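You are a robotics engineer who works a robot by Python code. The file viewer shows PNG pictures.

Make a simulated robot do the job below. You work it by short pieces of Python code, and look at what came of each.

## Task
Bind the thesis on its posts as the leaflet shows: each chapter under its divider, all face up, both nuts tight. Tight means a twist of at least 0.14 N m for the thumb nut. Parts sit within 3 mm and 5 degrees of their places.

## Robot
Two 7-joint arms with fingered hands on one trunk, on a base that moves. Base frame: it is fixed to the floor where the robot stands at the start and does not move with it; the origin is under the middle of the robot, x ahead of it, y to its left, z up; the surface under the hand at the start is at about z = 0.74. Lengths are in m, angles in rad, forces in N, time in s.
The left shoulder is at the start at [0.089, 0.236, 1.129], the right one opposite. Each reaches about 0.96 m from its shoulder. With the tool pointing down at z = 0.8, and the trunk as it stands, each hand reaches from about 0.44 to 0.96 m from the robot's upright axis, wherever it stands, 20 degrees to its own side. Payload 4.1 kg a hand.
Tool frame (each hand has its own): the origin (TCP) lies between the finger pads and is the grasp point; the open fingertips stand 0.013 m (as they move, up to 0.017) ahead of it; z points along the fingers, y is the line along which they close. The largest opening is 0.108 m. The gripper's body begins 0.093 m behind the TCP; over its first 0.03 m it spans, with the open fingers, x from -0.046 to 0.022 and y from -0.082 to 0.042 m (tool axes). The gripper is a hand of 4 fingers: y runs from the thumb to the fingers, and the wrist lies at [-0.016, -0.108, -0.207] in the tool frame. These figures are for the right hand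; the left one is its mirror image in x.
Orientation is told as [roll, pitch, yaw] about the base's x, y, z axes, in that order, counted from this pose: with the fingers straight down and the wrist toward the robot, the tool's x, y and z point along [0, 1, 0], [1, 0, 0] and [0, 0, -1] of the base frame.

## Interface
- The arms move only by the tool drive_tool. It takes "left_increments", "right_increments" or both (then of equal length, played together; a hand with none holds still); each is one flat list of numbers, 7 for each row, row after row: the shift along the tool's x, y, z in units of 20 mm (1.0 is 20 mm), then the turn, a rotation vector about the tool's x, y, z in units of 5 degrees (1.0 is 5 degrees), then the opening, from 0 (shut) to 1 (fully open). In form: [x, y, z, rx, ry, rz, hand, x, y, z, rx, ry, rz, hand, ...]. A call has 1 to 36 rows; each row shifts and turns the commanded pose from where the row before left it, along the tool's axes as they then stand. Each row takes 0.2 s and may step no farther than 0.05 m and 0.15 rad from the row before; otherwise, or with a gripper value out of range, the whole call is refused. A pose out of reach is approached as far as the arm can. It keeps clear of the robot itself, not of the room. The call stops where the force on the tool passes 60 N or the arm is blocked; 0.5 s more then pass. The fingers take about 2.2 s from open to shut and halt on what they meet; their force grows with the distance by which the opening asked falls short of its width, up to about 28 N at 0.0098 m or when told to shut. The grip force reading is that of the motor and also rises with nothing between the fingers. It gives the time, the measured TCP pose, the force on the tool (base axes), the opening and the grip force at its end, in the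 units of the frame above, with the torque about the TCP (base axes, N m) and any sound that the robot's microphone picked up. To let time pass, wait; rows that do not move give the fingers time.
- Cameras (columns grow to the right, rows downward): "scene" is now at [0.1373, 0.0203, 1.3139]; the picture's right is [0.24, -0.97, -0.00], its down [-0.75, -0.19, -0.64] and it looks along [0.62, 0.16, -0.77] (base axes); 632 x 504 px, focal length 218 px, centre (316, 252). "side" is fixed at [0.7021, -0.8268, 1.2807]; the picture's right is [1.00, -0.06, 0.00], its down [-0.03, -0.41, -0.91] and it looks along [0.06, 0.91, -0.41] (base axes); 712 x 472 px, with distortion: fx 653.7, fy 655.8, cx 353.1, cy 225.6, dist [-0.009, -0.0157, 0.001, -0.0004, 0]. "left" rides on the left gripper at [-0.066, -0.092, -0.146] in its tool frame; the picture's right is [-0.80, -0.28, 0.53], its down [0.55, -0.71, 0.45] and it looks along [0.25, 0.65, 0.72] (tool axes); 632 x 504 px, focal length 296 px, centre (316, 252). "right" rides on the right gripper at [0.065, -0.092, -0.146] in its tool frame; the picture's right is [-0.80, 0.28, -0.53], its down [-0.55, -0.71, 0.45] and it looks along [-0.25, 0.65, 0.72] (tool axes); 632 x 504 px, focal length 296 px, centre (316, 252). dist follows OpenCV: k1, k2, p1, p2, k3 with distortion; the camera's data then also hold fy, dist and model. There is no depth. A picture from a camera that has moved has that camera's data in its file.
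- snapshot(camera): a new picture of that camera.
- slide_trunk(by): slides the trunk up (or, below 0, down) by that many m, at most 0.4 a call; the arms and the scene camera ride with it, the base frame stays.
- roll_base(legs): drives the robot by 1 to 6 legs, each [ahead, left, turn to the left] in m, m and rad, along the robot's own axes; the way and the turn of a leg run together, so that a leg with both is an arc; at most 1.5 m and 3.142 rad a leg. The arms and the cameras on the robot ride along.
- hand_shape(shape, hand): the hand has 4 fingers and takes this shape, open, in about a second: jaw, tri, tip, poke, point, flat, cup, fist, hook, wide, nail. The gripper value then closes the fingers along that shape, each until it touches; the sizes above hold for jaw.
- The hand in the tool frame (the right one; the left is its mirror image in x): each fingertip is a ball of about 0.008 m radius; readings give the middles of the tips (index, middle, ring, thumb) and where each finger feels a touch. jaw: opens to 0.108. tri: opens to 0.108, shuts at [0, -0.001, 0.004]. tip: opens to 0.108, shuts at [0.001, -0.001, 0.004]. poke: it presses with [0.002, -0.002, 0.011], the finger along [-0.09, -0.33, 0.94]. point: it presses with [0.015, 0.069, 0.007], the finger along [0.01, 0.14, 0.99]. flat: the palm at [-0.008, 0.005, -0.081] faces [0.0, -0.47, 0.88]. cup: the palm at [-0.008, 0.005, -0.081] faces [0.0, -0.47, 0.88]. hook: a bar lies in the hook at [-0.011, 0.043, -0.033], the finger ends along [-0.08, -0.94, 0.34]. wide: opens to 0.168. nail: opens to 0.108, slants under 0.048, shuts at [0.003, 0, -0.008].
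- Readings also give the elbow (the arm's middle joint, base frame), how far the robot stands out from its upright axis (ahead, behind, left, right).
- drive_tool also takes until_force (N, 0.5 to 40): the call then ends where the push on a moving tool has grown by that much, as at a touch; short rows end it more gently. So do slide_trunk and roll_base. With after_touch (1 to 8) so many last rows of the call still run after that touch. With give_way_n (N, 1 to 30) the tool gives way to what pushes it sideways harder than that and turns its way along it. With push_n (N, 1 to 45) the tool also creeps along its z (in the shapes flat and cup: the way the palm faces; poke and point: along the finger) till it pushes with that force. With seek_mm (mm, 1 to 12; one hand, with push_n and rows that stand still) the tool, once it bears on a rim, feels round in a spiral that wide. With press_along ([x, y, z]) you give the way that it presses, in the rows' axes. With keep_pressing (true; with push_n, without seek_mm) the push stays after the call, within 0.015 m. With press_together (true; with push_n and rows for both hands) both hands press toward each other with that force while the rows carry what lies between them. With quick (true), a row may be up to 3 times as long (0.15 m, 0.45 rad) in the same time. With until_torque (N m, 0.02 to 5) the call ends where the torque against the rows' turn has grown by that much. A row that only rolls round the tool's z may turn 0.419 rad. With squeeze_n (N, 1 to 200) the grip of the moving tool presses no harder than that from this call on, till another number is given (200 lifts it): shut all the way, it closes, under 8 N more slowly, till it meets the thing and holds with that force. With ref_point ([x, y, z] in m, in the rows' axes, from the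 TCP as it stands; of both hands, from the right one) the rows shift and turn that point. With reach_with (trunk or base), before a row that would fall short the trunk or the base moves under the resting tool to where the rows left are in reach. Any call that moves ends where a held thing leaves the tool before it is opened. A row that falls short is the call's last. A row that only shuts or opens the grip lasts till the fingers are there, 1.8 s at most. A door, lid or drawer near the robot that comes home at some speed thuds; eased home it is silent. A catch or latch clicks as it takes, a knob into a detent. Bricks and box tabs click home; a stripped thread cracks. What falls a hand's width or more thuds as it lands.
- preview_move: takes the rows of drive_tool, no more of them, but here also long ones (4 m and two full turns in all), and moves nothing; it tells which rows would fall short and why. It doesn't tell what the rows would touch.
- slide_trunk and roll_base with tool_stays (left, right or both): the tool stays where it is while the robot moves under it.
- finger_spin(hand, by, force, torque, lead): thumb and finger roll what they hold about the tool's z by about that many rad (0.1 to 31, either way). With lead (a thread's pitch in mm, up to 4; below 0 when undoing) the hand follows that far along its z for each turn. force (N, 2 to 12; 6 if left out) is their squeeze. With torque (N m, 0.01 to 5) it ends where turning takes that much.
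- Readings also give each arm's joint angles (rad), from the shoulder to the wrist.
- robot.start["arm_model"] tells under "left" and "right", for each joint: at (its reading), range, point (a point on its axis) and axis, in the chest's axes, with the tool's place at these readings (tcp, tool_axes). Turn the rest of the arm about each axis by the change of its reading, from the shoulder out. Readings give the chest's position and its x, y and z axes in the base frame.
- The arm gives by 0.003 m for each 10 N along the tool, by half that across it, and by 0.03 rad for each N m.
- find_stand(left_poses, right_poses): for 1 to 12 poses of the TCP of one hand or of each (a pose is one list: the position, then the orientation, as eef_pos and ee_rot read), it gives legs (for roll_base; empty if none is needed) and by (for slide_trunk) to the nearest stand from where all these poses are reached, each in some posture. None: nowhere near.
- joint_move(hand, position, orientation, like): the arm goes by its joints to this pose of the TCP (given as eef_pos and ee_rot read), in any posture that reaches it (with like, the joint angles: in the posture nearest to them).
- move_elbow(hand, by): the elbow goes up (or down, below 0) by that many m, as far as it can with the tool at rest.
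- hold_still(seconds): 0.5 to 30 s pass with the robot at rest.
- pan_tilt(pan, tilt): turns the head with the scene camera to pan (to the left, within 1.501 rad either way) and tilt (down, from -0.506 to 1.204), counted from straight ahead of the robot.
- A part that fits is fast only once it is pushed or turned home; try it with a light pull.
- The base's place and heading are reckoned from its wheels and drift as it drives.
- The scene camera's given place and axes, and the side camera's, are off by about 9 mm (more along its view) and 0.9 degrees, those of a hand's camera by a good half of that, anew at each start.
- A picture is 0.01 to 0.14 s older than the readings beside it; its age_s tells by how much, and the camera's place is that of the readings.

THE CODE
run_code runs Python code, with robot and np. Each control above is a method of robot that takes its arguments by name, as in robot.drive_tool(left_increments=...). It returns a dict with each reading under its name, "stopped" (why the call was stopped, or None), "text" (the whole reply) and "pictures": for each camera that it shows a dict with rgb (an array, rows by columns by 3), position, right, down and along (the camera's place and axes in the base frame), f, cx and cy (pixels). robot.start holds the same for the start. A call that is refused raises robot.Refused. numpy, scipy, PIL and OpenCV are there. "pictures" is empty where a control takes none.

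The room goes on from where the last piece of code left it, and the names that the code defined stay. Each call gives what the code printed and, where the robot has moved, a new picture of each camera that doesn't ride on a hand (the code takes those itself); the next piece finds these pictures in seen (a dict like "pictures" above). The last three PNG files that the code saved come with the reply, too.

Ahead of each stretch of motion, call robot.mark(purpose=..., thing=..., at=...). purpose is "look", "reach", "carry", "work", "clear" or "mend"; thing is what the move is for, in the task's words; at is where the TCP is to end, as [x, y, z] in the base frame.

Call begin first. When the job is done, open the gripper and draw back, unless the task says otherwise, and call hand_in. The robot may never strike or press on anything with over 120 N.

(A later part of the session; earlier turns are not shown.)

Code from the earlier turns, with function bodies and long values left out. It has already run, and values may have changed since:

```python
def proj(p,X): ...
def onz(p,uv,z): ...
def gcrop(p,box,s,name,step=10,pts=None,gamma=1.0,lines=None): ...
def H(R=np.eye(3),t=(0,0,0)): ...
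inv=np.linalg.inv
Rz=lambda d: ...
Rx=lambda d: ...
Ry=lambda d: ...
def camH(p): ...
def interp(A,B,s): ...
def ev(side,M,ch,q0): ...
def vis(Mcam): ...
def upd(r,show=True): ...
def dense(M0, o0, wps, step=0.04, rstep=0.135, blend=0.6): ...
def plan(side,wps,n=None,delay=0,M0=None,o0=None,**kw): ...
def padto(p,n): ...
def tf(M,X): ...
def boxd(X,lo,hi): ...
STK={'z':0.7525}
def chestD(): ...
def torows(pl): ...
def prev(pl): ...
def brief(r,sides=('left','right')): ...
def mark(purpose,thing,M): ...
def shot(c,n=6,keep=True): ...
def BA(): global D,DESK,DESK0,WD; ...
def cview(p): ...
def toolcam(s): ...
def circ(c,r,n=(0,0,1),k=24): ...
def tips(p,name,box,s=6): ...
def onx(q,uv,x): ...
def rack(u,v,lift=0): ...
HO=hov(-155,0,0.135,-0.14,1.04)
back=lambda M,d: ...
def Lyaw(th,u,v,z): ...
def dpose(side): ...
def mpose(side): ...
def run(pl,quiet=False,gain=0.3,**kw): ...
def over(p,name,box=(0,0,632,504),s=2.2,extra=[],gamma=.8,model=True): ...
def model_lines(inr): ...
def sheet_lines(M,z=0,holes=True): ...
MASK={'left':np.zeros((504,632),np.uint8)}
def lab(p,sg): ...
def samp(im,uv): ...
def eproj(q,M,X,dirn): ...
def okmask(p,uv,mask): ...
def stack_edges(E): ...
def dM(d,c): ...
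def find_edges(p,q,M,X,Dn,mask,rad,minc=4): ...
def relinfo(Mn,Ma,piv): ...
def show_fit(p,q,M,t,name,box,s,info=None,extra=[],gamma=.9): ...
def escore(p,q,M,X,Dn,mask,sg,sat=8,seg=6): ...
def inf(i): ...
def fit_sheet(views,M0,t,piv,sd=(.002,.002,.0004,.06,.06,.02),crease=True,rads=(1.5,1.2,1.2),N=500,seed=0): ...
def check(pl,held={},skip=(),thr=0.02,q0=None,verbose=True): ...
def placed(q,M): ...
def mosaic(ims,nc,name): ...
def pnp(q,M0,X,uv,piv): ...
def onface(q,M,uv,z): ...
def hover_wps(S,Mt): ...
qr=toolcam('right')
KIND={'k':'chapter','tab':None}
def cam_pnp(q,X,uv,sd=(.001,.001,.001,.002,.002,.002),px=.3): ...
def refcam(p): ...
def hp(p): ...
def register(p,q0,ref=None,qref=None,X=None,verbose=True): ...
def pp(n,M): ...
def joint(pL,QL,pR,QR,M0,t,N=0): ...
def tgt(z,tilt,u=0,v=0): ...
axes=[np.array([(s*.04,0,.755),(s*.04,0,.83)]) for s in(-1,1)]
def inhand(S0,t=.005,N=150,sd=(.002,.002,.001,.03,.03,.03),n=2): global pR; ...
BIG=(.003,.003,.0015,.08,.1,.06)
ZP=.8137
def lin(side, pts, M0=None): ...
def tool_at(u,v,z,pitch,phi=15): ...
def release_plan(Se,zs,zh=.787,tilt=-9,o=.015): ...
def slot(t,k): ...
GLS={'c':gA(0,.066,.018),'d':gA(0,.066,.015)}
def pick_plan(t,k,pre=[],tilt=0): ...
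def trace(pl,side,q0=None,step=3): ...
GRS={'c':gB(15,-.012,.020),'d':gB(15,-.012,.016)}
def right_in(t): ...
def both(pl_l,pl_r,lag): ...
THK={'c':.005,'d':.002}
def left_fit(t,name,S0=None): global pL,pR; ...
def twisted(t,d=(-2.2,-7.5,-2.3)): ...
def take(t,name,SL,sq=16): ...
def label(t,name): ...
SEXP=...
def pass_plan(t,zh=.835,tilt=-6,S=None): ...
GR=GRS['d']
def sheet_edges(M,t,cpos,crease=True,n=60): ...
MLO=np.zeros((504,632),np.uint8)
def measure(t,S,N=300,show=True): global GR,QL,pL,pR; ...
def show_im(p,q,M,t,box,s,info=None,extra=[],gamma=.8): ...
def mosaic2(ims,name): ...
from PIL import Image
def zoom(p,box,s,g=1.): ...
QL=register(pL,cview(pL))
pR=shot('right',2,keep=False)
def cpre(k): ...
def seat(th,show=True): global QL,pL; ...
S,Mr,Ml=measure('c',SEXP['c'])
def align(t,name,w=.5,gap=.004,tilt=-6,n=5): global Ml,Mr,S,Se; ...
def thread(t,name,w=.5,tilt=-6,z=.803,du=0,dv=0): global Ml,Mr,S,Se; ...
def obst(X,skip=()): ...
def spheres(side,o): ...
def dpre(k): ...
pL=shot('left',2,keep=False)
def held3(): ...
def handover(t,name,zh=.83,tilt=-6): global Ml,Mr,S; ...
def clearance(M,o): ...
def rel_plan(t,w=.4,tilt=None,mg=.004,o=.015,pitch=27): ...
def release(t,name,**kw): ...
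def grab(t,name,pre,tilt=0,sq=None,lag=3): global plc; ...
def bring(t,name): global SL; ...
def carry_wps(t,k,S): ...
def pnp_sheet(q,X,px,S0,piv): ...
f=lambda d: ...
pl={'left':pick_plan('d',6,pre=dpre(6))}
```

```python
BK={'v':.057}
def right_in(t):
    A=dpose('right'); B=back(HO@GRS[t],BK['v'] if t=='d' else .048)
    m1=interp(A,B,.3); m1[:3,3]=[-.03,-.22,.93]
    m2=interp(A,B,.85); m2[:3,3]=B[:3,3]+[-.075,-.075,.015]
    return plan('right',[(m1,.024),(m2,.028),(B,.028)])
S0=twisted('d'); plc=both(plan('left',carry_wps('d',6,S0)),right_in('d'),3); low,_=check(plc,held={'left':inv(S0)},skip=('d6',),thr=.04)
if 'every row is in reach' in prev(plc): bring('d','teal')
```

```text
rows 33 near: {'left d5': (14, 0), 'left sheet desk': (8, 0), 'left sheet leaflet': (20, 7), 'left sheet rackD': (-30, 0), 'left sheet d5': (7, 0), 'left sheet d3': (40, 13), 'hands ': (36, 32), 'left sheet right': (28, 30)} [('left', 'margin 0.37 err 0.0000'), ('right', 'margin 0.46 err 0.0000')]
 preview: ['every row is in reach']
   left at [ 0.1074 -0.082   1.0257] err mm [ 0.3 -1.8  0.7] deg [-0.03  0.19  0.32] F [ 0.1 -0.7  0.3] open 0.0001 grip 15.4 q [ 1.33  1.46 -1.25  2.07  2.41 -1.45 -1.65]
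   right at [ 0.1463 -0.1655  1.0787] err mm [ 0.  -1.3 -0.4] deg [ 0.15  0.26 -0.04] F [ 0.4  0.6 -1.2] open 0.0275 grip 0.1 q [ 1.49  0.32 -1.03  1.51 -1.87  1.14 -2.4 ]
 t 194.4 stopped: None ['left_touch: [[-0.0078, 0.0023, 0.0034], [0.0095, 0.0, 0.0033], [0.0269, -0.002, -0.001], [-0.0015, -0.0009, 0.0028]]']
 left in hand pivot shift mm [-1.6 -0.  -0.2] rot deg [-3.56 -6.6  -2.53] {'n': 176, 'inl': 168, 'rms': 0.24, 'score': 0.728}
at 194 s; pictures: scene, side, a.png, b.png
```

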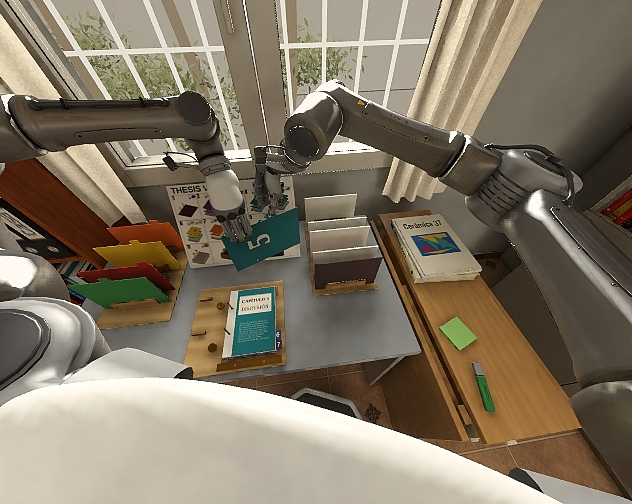

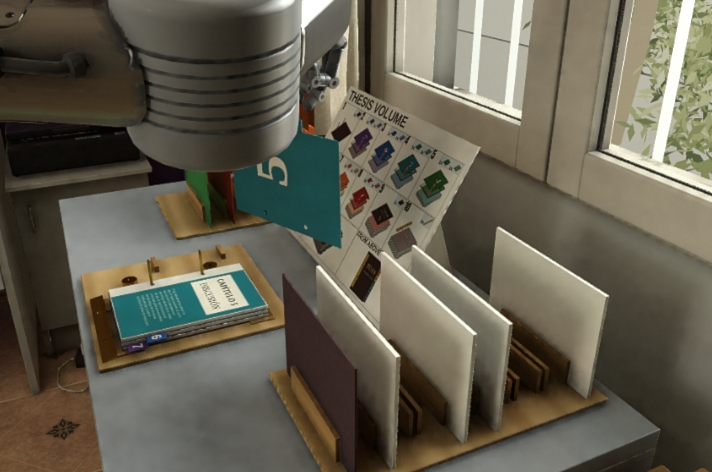

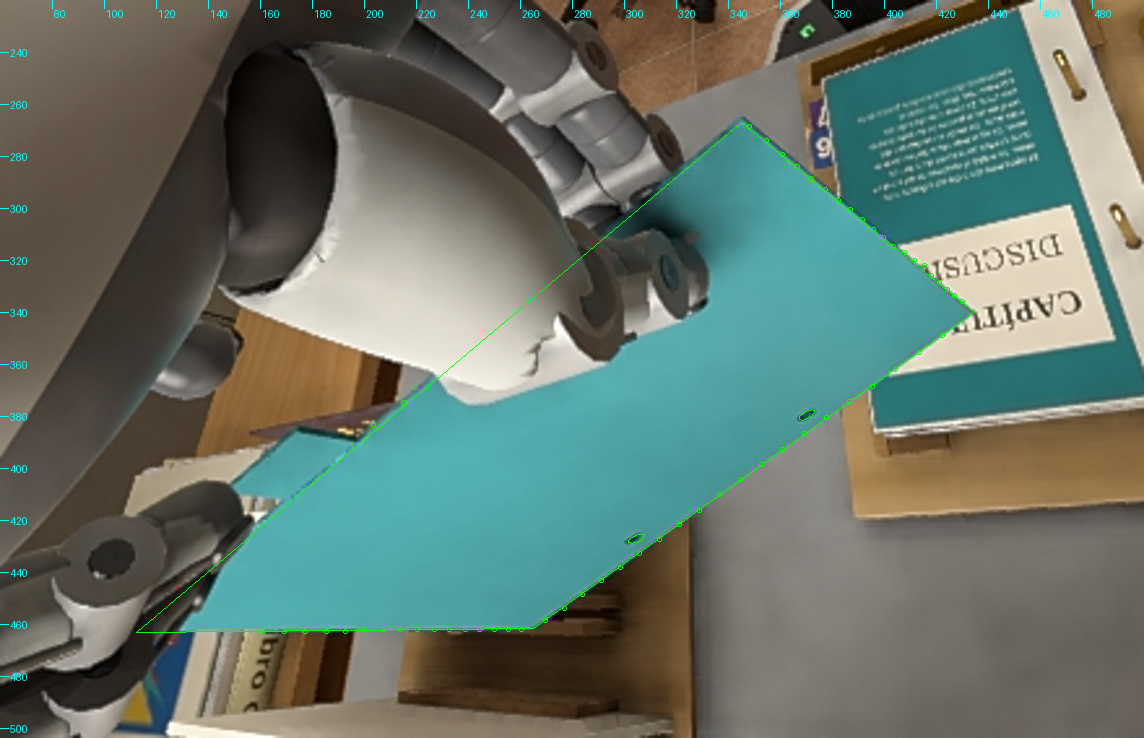

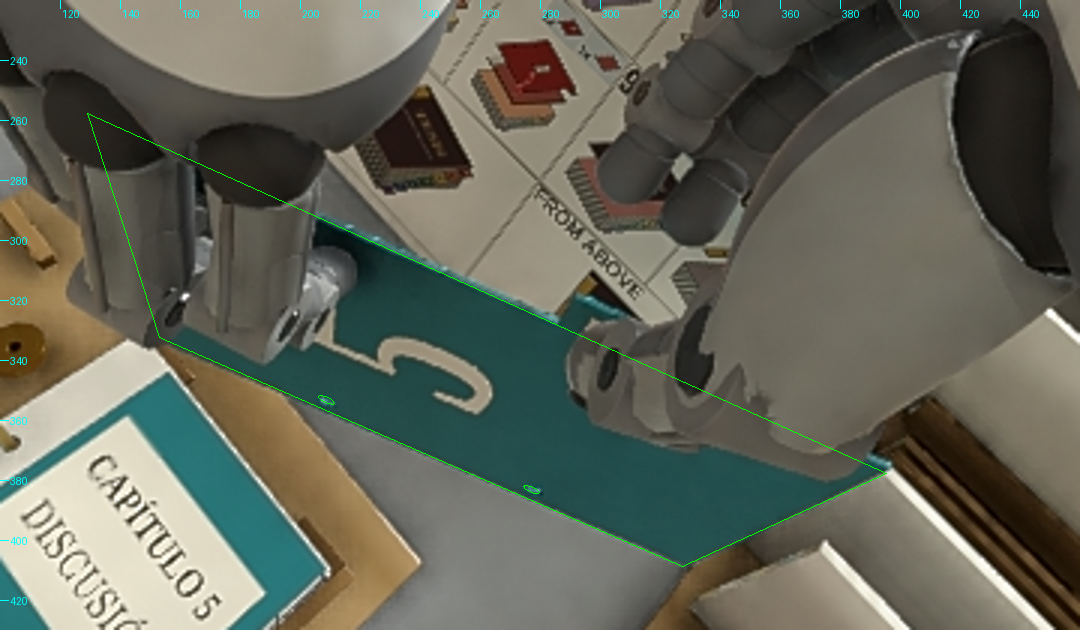

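```python
SEXP['d']=SEXP['d']@H(t=(.002,.002,-.001))
handover('d','teal',zh=.829,tilt=-7)
```

```text
right at [ 0.1398 -0.1533  1.0244] err mm [-0.2  0.1  0.3] deg [-0.03 -0.   -0.12] F [0.4 0.4 0.1] open 0.0 grip 15.2 q [ 1.41  0.29 -1.09  1.55 -2.    1.08 -2.32]
 t 197.5 stopped: None ['left_touch: [[-0.0071, 0.0025, 0.004], [0.0097, 0.0003, 0.003], [0.0276, -0.0014, -0.0001], [-0.0009, -0.0008, 0.0034]]', 'right_touch: [[0.0102, 0.0003, 0.0036], [-0.0102, 0.0009, 0.0039], -, [0.0012, -0.002, 0.0037]]']
 held True
 rows 26 near: {'right sheet left': (7, 0)} [('left', 'margin 0.37 err 0.0000'), ('right', 'margin 0.57 err 0.0000')]
   left at [0.1512 0.0449 0.9986] err mm [ 1.2 -0.1 -1.4] deg [-0.1   0.05 -0.1 ] F [ 0.5 -0.7 -0.4] open 0.0222 grip 0.1 q [ 1.16  1.78 -1.31  2.    2.41 -1.15 -1.45]
   right at [-0.0137 -0.1214  0.8436] err mm [ 0.4 -0.1 -0.4] deg [-0.02 -0.17 -0.13] F [ 0.2 -0.3 -0.9] open 0.0 grip 16.0 q [ 0.48  0.24 -0.98  1.87 -2.33  1.13 -0.5 ]
 t 204.2 stopped: None ['right_touch: [[0.0084, -0.0003, 0.004], [-0.0101, -0.0014, 0.0046], -, [0.0008, -0.0037, 0.0034]]']
 in hand pivot shift mm [-0.7 -1.4  2.1] rot deg [1.92 0.83 1.54] {'n': 245, 'inl': 232, 'rms': 0.25, 'score': 0.728}
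 reg 16 [ 1.3 -0.7  0.6  0.2  0.9 -0.8] 0.39
 right holes mid mm [ -3.84  -4.53 828.24] rot deg [-8.34 -2.48  0.53]
 left holes mid mm [ -2.76  -3.63 827.95] rot deg [-7.96 -2.59  0.03]
  {'n': 208, 'inl': 194, 'rms': 0.3, 'score': 0.706}
at 204 s; pictures: scene, side, a.png
```

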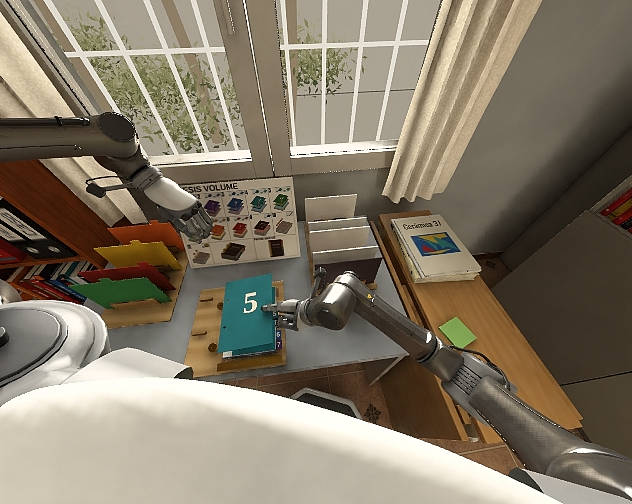

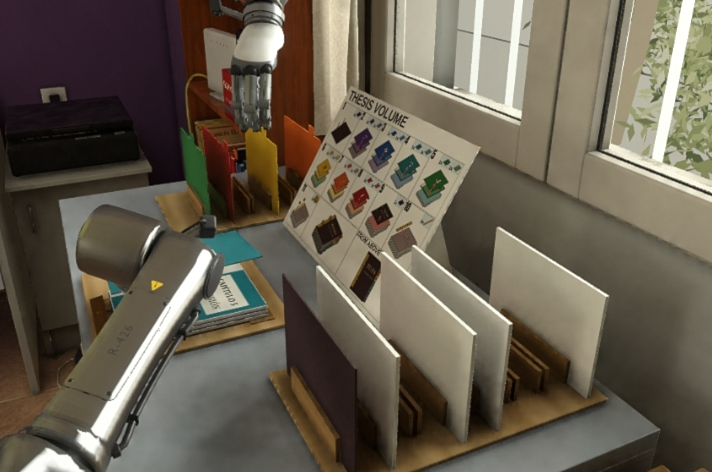

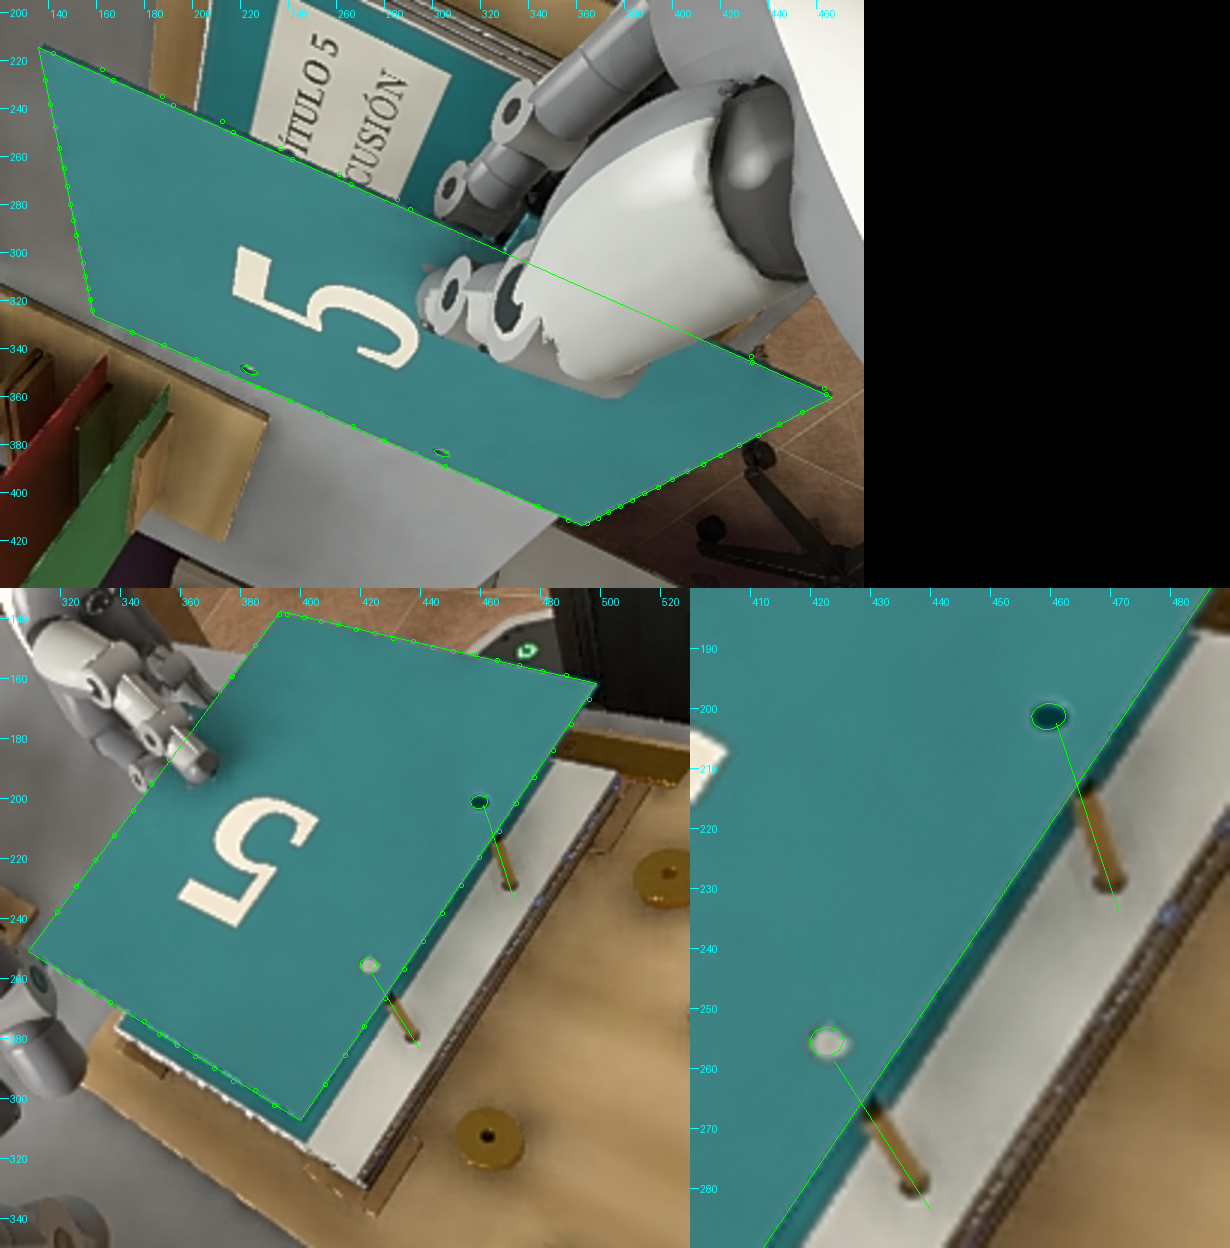

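```python
SEXP['d']=interp(SEXP['d'],S,.4)
align('d','teal',w=.35,gap=.004,tilt=-8,n=4)
```

```text
right at [-0.0109 -0.1165  0.8342] err mm [ 0.   0.9 -0.6] deg [0.05 0.16 0.05] F [-0.6 -0.3 -0.6] open 0.0 grip 15.7 q [ 0.49  0.23 -0.98  1.83 -2.31  1.14 -0.5 ]
 t 205.5 stopped: None ['right_touch: [[0.0086, 0.0002, 0.004], [-0.0102, -0.0007, 0.0044], -, [0.0008, -0.0036, 0.0038]]']
 in hand pivot shift mm [-0.9 -1.5  2.1] rot deg [1.84 0.75 1.41] {'n': 241, 'inl': 232, 'rms': 0.24, 'score': 0.747}
 reg 16 [ 1.3 -0.5  0.9  0.3  1.  -1.2] 0.21
 right holes mid mm [ -0.63  -0.69 819.22] rot deg [-8.33  0.08  0.22]
 left holes mid mm [  2.28   1.79 820.12] rot deg [-7.93  0.53 -0.12]
  {'n': 201, 'inl': 183, 'rms': 0.35, 'score': 0.687}
at 205 s; pictures: scene, side, a.png
```

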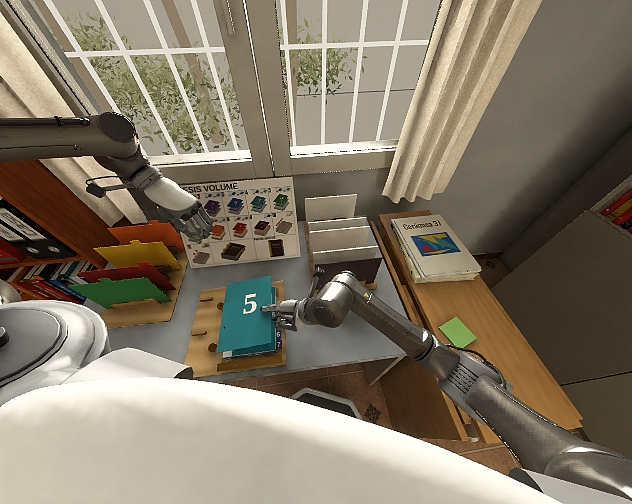

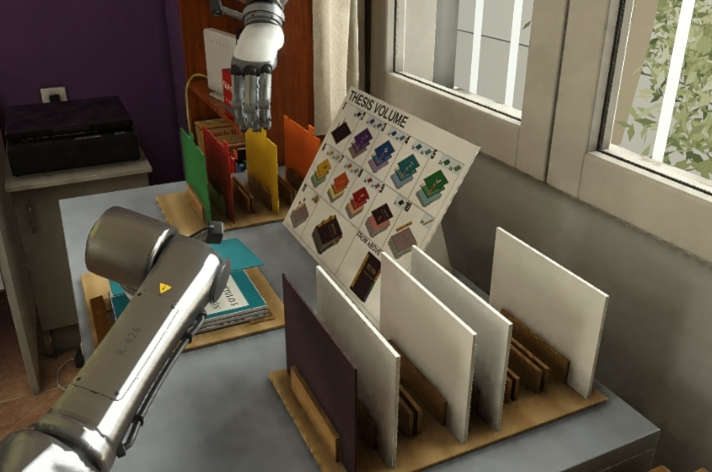

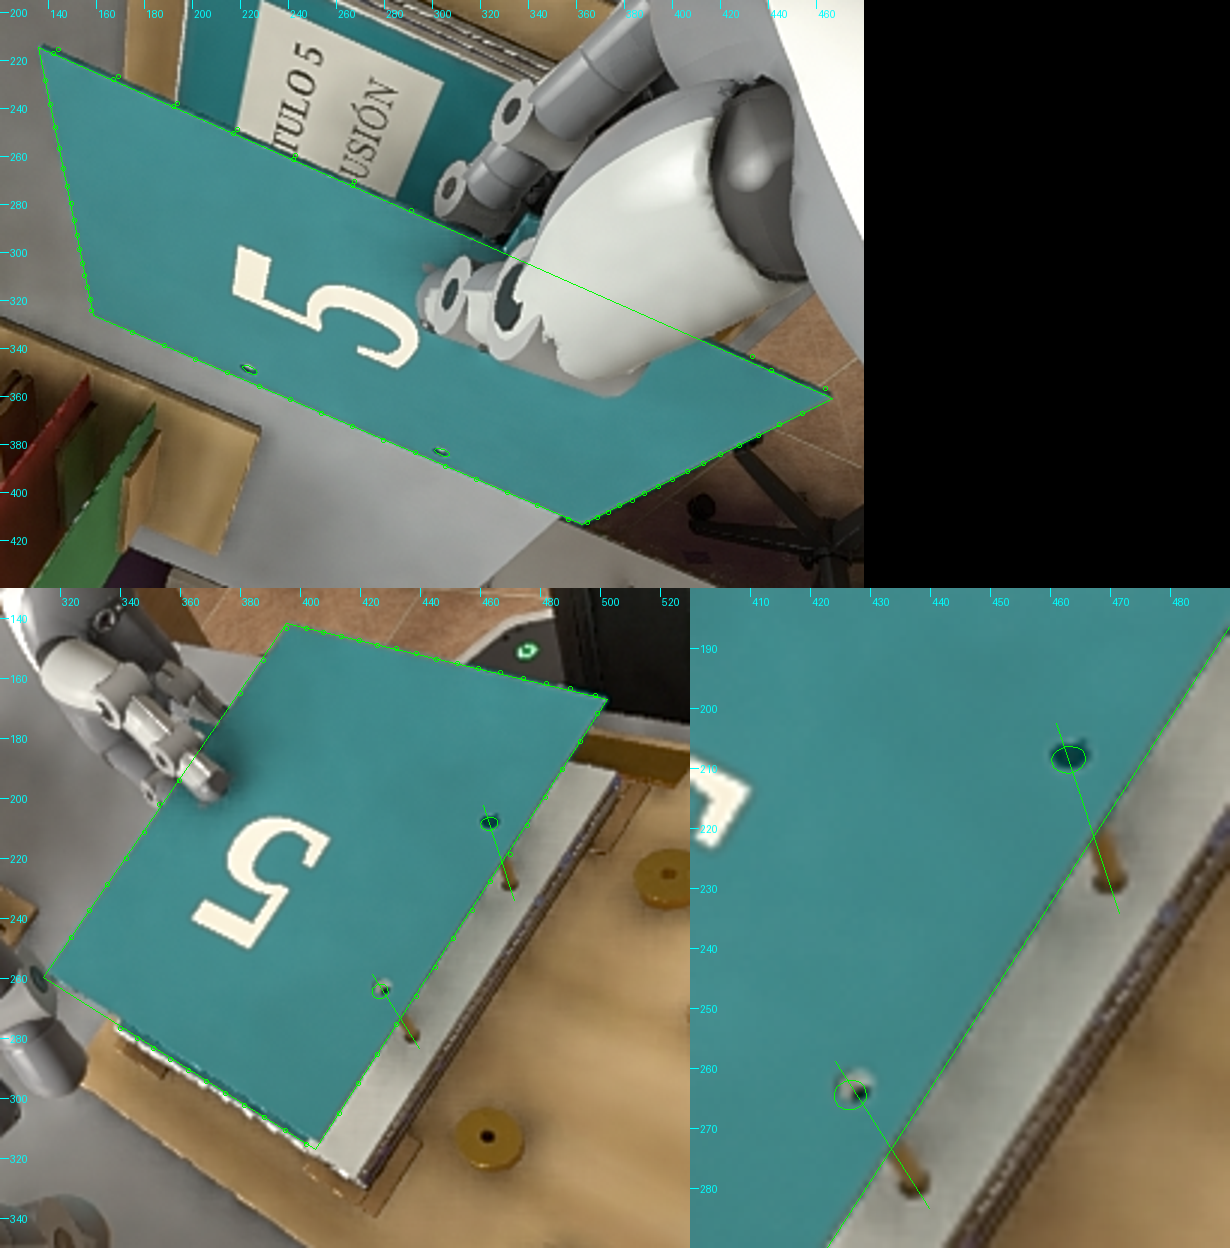

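```python
def holes(p,q,M,th,R=.0034,rng=.004):
    im=lab(p,.5); out=[]
    ang=np.linspace(0,2*np.pi,24,endpoint=False); cs=np.c_[np.cos(ang),np.sin(ang)]
    g=np.arange(-rng,rng+1e-6,.0002); G=np.array([(a,b) for a in g for b in g])
    for s in (-1,1):
        def smp(c,r): 
            P=(c[:,None]+cs[None]*r).reshape(-1,2); return samp(im,proj(q,tf(M,np.c_[P,np.full(len(P),th/2)]))).reshape(len(c),len(cs),-1)
        c0=np.median(smp(np.array([[s*.04,0]]),.0085)[0],axis=0); C=G+[s*.04,0]
        d=lambda r:np.linalg.norm(smp(C,r)-c0,axis=2)
        T=max(8,.35*np.percentile(d(.002),97)); f=lambda r:np.minimum(d(r),T).mean(1)
        sc=(f(R-.0007)+f(R-.0016))/2-(f(R+.0009)+f(R+.0016))/2
        w=np.maximum(sc-sc.max()*.93,0); c=(C*w[:,None]).sum(0)/w.sum(); out.append(tf(M,[(c[0],c[1],0)])[0])
    n,f_=out; mid=(n+f_)/2; yaw=np.degrees(np.arctan2(f_[1]-n[1],f_[0]-n[0]))
    print(' holes near',(n*1000).round(2),'far',(f_*1000).round(2),'mid',(mid*1000).round(2),'yaw %.2f'%yaw)
    y0=np.degrees(np.arctan2(M[1,0],M[0,0])); return H(Rz((yaw-y0)*.4)@M[:3,:3],mid)
Mh=holes(pL,QL,interp(Ml,Mr,.5),.002)
show_im(pL,QL,Mh,.002,(400,180,490,290),9,None,axes).save('a.png')
```

```text
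holes near [-39.14   1.4  819.76] far [ 39.89   1.27 819.36] mid [  0.38   1.33 819.56] yaw -0.09
at 205 s; pictures: a.png
```

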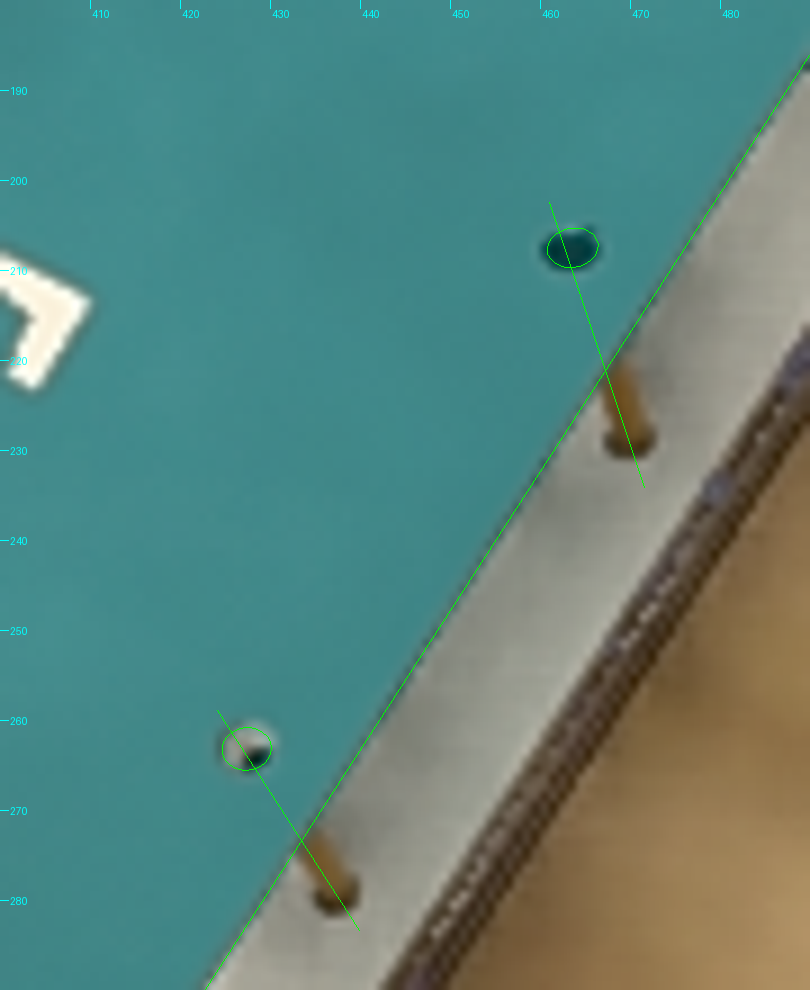

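```python
def measure(t,S,N=300,show=True,hol=True):
    global pL,pR,QL,GR
    GR=GRS[t]; th=THK[t] if KIND.get('thk') is None else KIND['thk']
    pR=shot('right',3,keep=False); pL=shot('left',5,keep=False)
    fs=[fit_sheet([(pR,qr,MASK['right'])],S0_,th,GR[:3,3],sd=BIG,N=N*2,seed=i) for i,S0_ in enumerate((S,S@H(t=(0,.003,-.0015))))]
    S,i1=max(fs,key=lambda f:f[1]['inl']/f[1]['n']-f[1]['rms']*.3+f[1]['score']); print(' in hand',relinfo(inv(GR),S,GR[:3,3]),inf(i1))
    QL=register(pL,cview(pL)); Mr=interp(dpose('right'),camH(cview(pR))@inv(camH(qr)),.5)@S; pp(' right',Mr)
    Ml,i2=fit_sheet([(pL,QL,MLO)],Mr,th,np.array([0,-.04,0]),sd=(.002,.002,.0007,.004,.004,.005),N=N); pp(' left',Ml); print(' ',inf(i2))
    Mh=holes(pL,QL,interp(Ml,Mr,.5),th) if (hol and Mr[2,3]>ZP-.001) else Ml
    if show:
        a=show_im(pR,qr,S,th,(120,195,480,440),2.4,i1); b=show_im(pL,QL,Ml,th,(300,130,530,350),3,i2,axes)
        c=show_im(pL,QL,Mh,th,(400,180,490,290),6,None,axes); mosaic2([a,b,c],'a.png')
    return S,Mr,Mh
Ml=Mh
thread('d','teal',w=.3,z=.802,tilt=-8)
```

```text
right at [-0.013  -0.1188  0.816 ] err mm [-1.8 -0.7 -0.9] deg [-0.03  0.38  0.04] F [0.  0.  0.3] open 0.0 grip 16.8 q [ 0.47  0.23 -1.    1.79 -2.3   1.1  -0.53]
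 t 207.6 stopped: None ['right_touch: [[0.0092, 0.0, 0.0036], [-0.0094, -0.0014, 0.0033], -, [0.001, -0.0031, 0.003]]']
 in hand pivot shift mm [-0.9 -1.5  1.5] rot deg [ 9.28 -0.71  0.08] {'n': 238, 'inl': 232, 'rms': 0.26, 'score': 0.735}
 reg 16 [ 1.5 -0.6  1.   0.2  0.9 -1.2] 0.23
 right holes mid mm [  2.18  -0.8  816.77] rot deg [-0.72 -1.67 -0.91]
 left holes mid mm [  2.82   1.23 817.31] rot deg [-0.48 -1.55 -0.98]
  {'n': 212, 'inl': 183, 'rms': 0.33, 'score': 0.729}
 holes near [-37.46   1.38 815.91] far [ 41.86   0.17 818.14] mid [  2.2    0.78 817.03] yaw -0.88
at 208 s; pictures: scene, side, a.png
```

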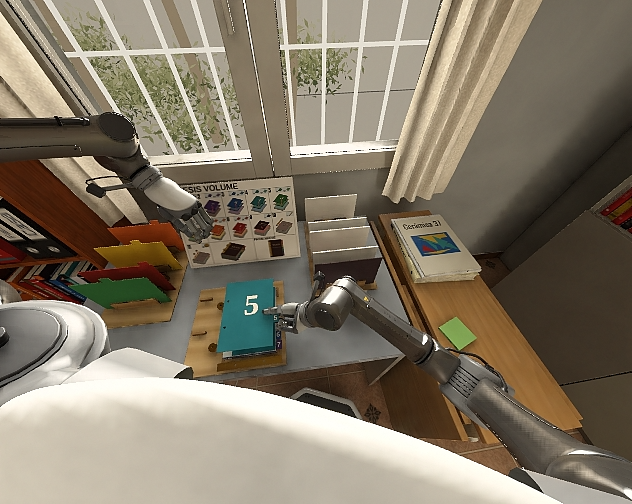

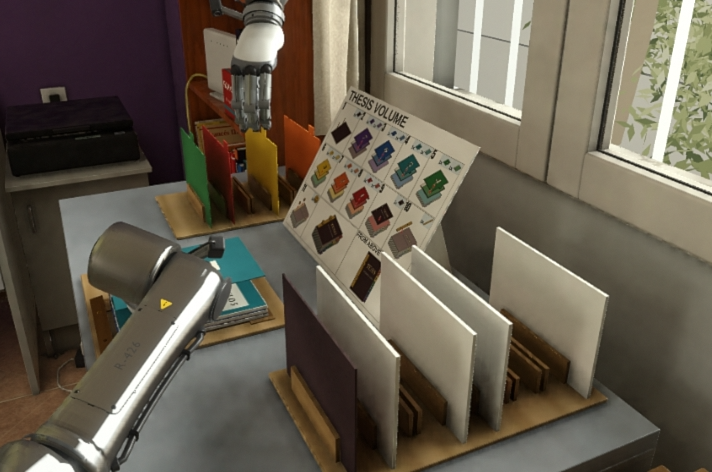

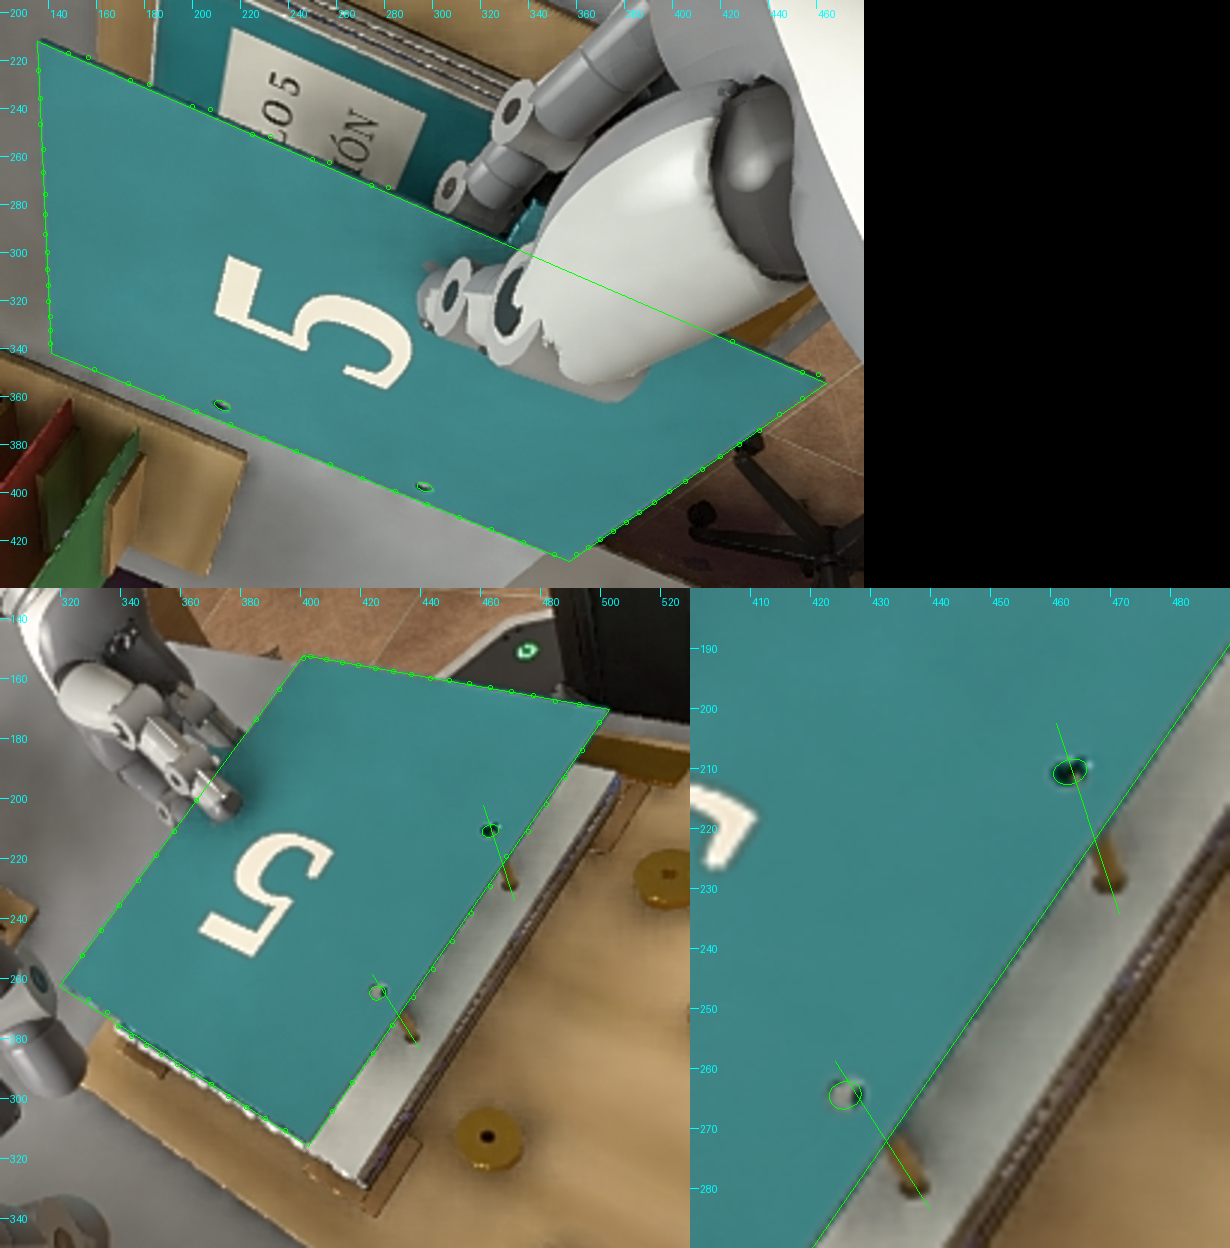

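```python
def slide(t,name,du,dv,yaw,roll=0,dz=0):
    global S,Mr,Ml
    A=dpose('right'); c=np.array([0,0,.816])
    f=lambda k,e=0:H(t=(du*k,dv*k+e,dz*k))@H(t=c)@H(Rz(yaw*k)@Ry(roll*k))@H(t=-c)@A
    pl={'right':lin('right',[(f(.6,.0005),0,2),(f(1),0,2)])}
    mark('carry',label(t,name)+' onto the posts',f(1)); run(pl,gain=0); S,Mr,Ml=measure(t,S)
slide('d','teal',-.0032,.0005,1.2,1.2)
```

```text
right at [-0.0133 -0.1186  0.8161] err mm [-1.4 -0.8 -1.1] deg [-0.21 -0.18 -0.24] F [0.3 1.3 0.2] open 0.0 grip 16.1 q [ 0.48  0.23 -1.    1.78 -2.28  1.1  -0.55]
 t 208.9 stopped: None ['right_touch: [[0.0089, -0.0003, 0.0043], [-0.0084, -0.0008, 0.0039], -, [0.0004, -0.0029, 0.0028]]']
 in hand pivot shift mm [-1.  -1.7  2. ] rot deg [ 3.84 -0.48  0.27] {'n': 238, 'inl': 228, 'rms': 0.25, 'score': 0.739}
 reg 16 [ 1.3 -0.5  0.9  0.4  1.  -1. ] 0.22
 right holes mid mm [ -2.06  -0.59 805.71] rot deg [-6.21 -0.5   0.37]
 left holes mid mm [  1.47   0.88 806.54] rot deg [-5.97 -0.17 -0.05]
  {'n': 200, 'inl': 175, 'rms': 0.34, 'score': 0.696}
at 209 s; pictures: scene, side, a.png
```

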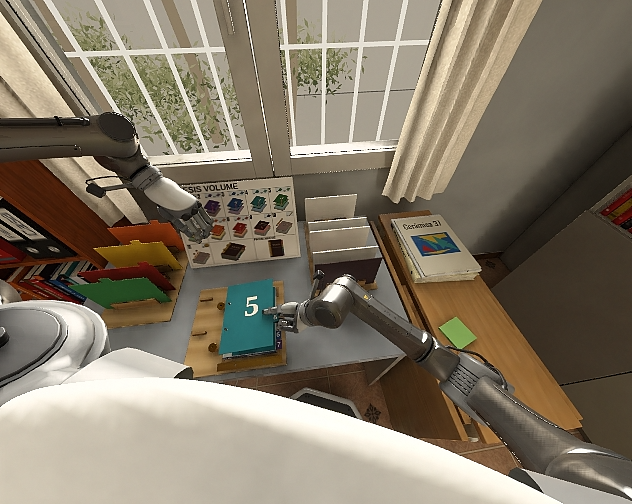

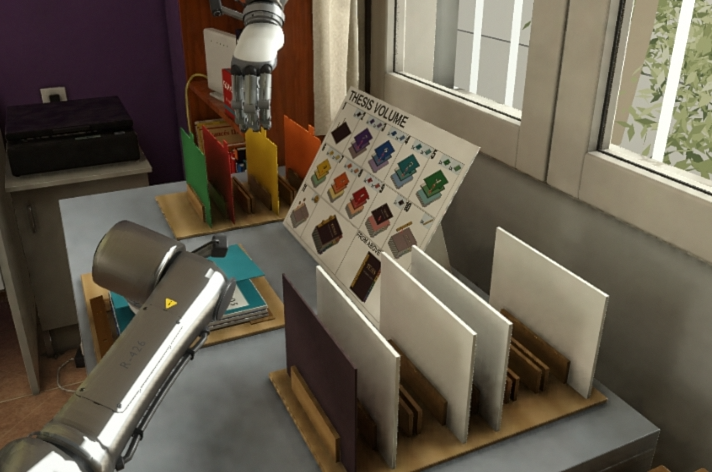

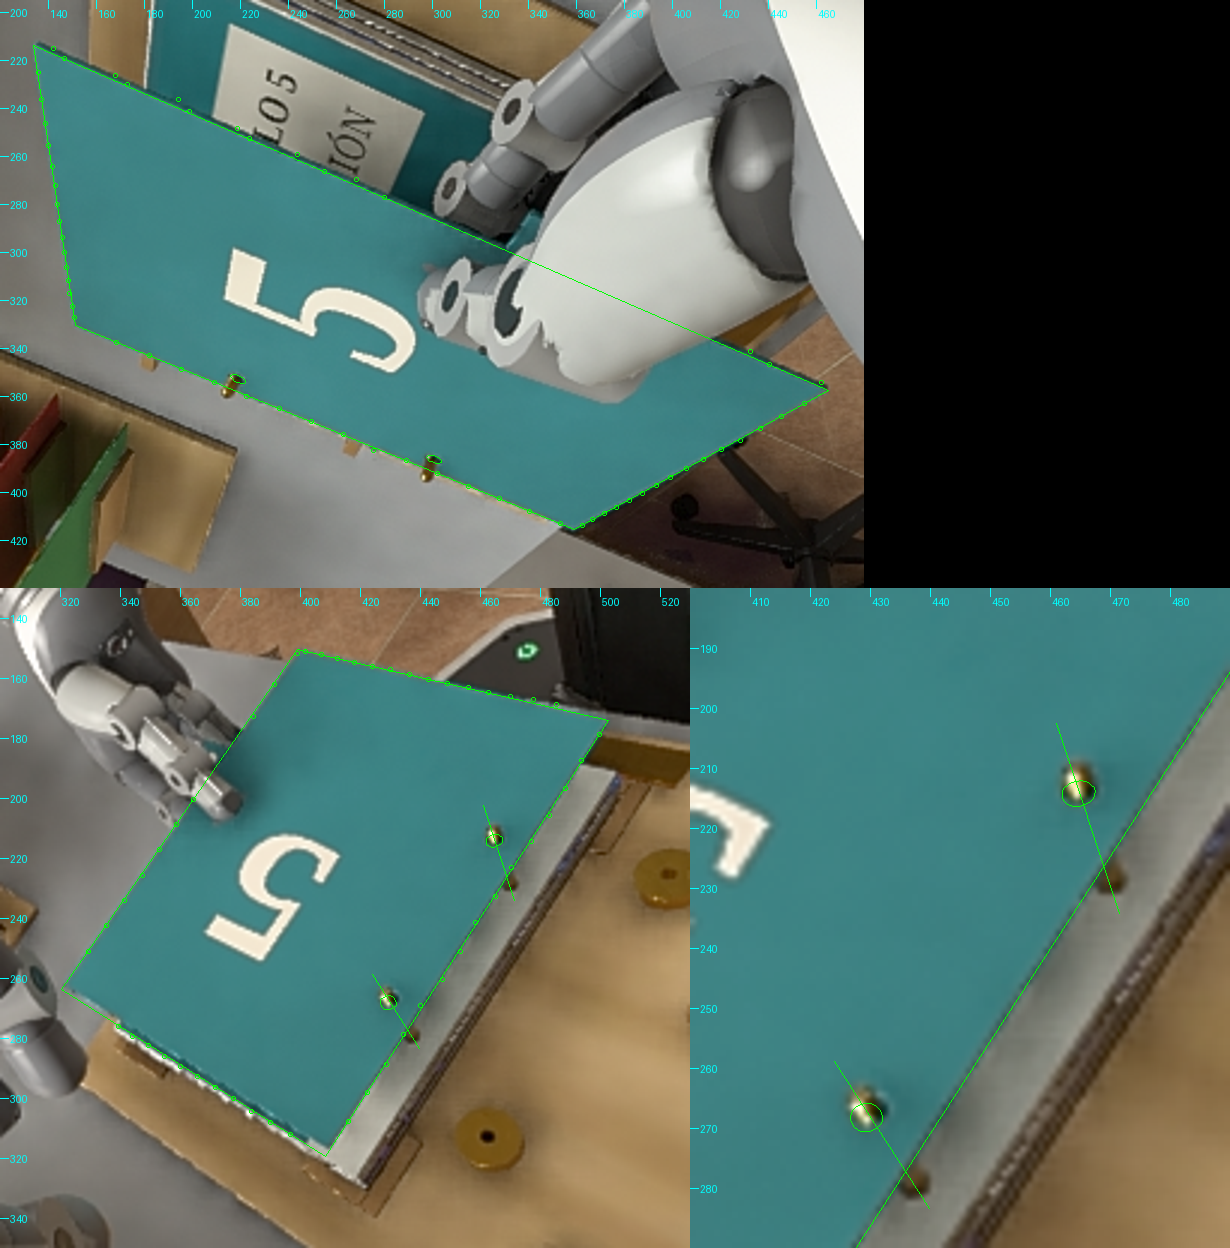

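```python
def rel_plan(t,w=.4,tilt=None,mg=.004,o=.015,pitch=27,out=.03):
    th=THK[t] if KIND.get('thk') is None else KIND['thk']; zs=STK['z']
    Me=interp(Ml,Mr,w); Me[:2,3]*=.4; Se=inv(dpose('right'))@Me; z0=Me[2,3]
    tilt=(-9 if t=='d' else -8) if tilt is None else tilt
    A=None
    for zh in np.arange(zs+th/2+.008,z0+.0005,.0005):
        A_=tgt(zh,tilt,0,.0002)@inv(Se)
        if clearance(A_,0.003)[0]>mg+.001 and clearance(A_,o)[0]>mg and A_[2,3]>zs+.032: A=A_; break
    if A is None: A=dpose('right'); zh=z0
    u,v=A[:2,3]; B=H(t=(u,v-.001,zs+.033))@H(Rx(-pitch)@A[:3,:3])
    while clearance(B,o)[0]<mg+.003: B[2,3]+=.0005
    m=interp(A,B,.55); m[2,3]=A[2,3]*.62+B[2,3]*.38
    C=H(t=(0,-out,.002))@B; E=H(t=(-.01,-.06,.04))@B; E[2,3]=max(.832,B[2,3]+.02); E[1,3]=min(E[1,3],C[1,3]-.022)
    n=int(np.ceil(np.linalg.norm(A[:3,3]-dpose('right')[:3,3])/.004))
    rp=lin('right',([(A,0,n)] if n else [])+[(A,o,1),(m,o,3),(B,o,3),(C,o,int(round(out/.011))),(interp(C,E,.55),.022,1),(E,.022,1)])
    print(' zh',round(zh,4),'A',A[:3,3].round(4),'B',B[:3,3].round(4),'rows',len(rp),[ (round(clearance(M,oo)[0]*1000)) for M,oo in rp])
    return rp
release('d','teal',w=.5,out=.046)
```

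```text
zh 0.7876 A [-0.0121 -0.1169  0.8047] B [-0.0121 -0.1179  0.8026] rows 17 [16, 14, 11, 8, 4, 7, 8, 9, 9, 9, 9, 9, 12, 19, 29, 45, 59]
   right at [-0.021  -0.1853  0.8317] err mm [ 1.1  0.6 -0.3] deg [ 0.08  0.07 -0.21] F [0.9 0.2 0.2] open 0.0199 grip 0.0 q [ 0.83  0.26 -1.14  1.94 -2.37  1.59 -0.18]
 t 213.7 stopped: None []
 reg 16 [ 1.2 -0.7  0.3 -0.   0.7 -0.9] 0.52
 seat holes mid mm [  1.47  -0.36 770.23] rot deg [ 0.29 -0.13 -0.34]
  {'n': 162, 'inl': 155, 'rms': 0.31, 'score': 0.703}
{'z': 0.7716000000000001, 'n': 6}
at 214 s; pictures: scene, side, a.png
```

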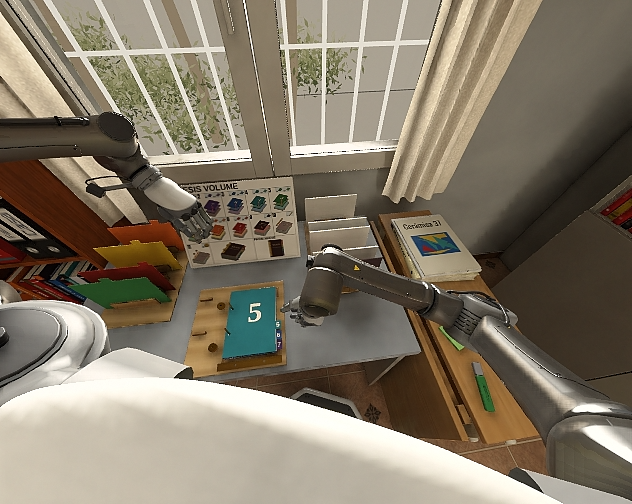

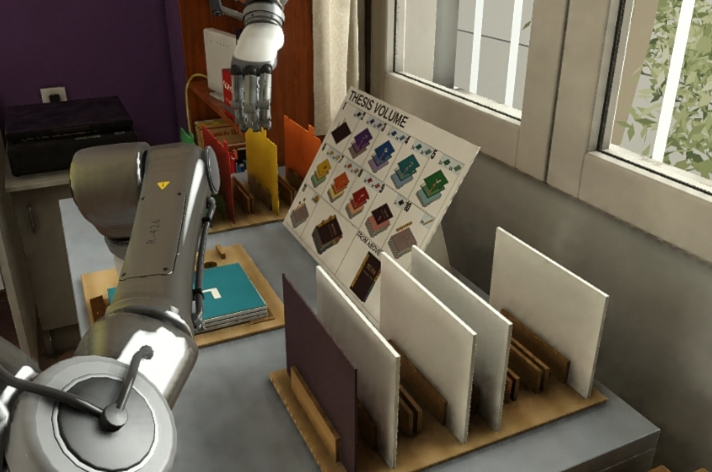

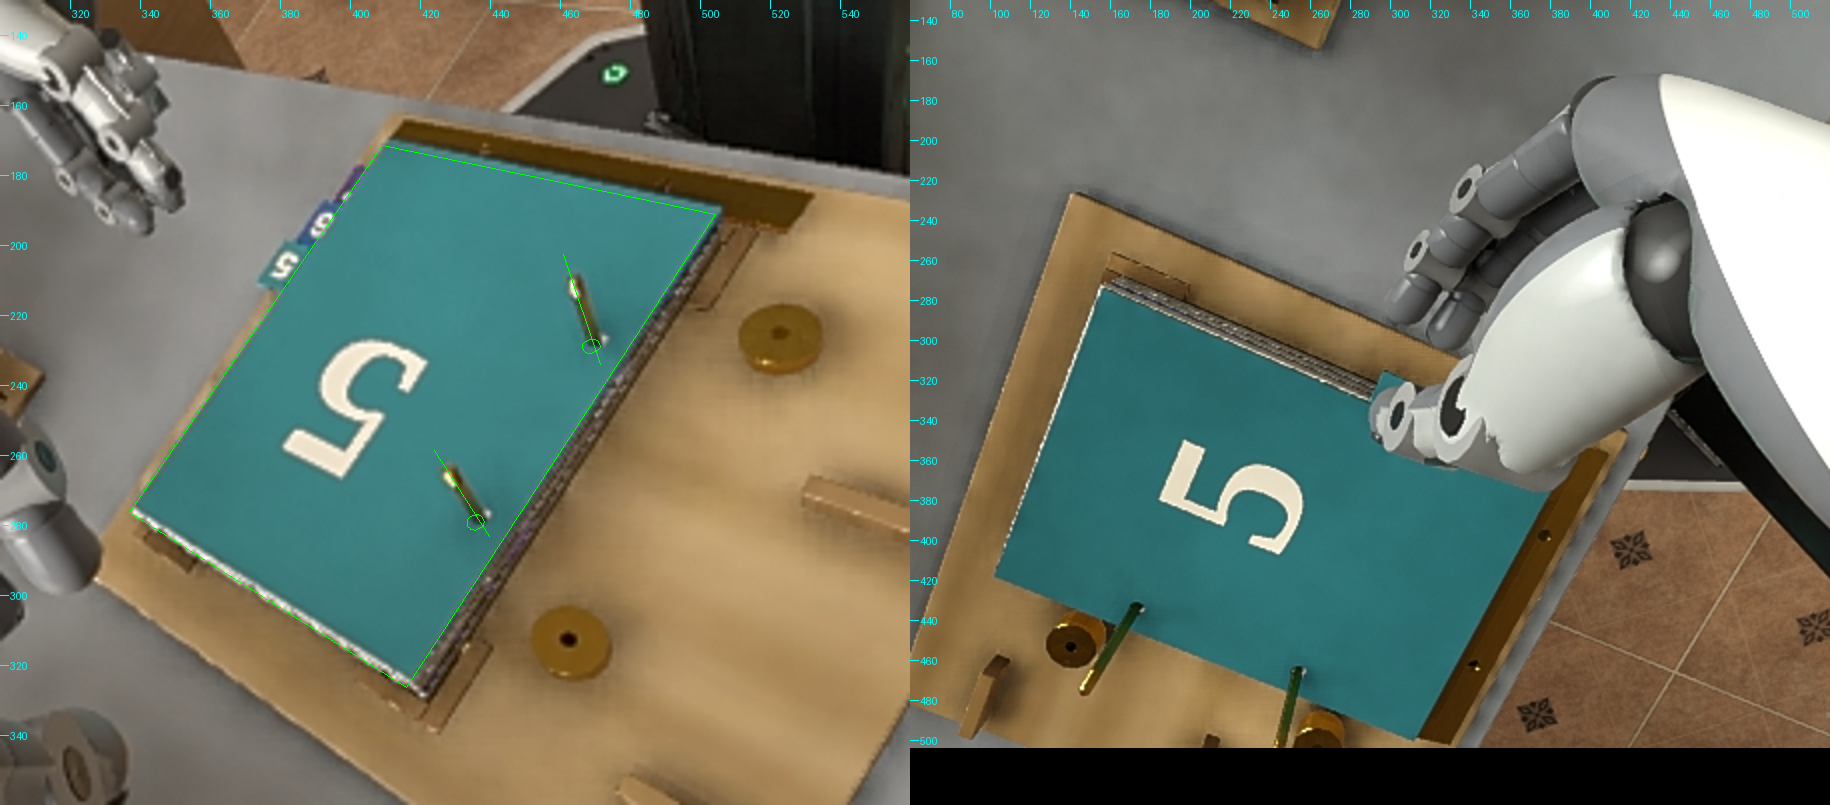

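```python
pL=shot('left',8,keep=False); QL=register(pL,cview(pL))
for c in [(505.5,189.3),(411,168.5)]: print(onz(QL,c,STK['z'])*1000)
a=gcrop(pL,(455,180,525,240),12,None,10,lines=[proj(QL,L_) for L_ in sheet_lines(tgt(STK['z'],0),0)])
b=gcrop(pL,(395,260,465,335),12,None,10,lines=[proj(QL,L_) for L_ in sheet_lines(tgt(STK['z'],0),0)])
o=Image.new('RGB',(a.width+b.width,max(a.height,b.height))); o.paste(a,(0,0)); o.paste(b,(a.width,0)); o.save('a.png')
print(GLS['c'])
```

```text
reg 16 [ 1.2 -0.7  0.3 -0.   0.7 -0.9] 0.51
[-106.2712   12.0735  771.6   ]
[-109.9178 -135.4504  771.6   ]
[[-1.     0.     0.     0.066]
 [ 0.     0.     1.    -0.118]
 [ 0.     1.     0.     0.   ]
 [ 0.     0.     0.     1.   ]]
at 214 s; pictures: a.png
```

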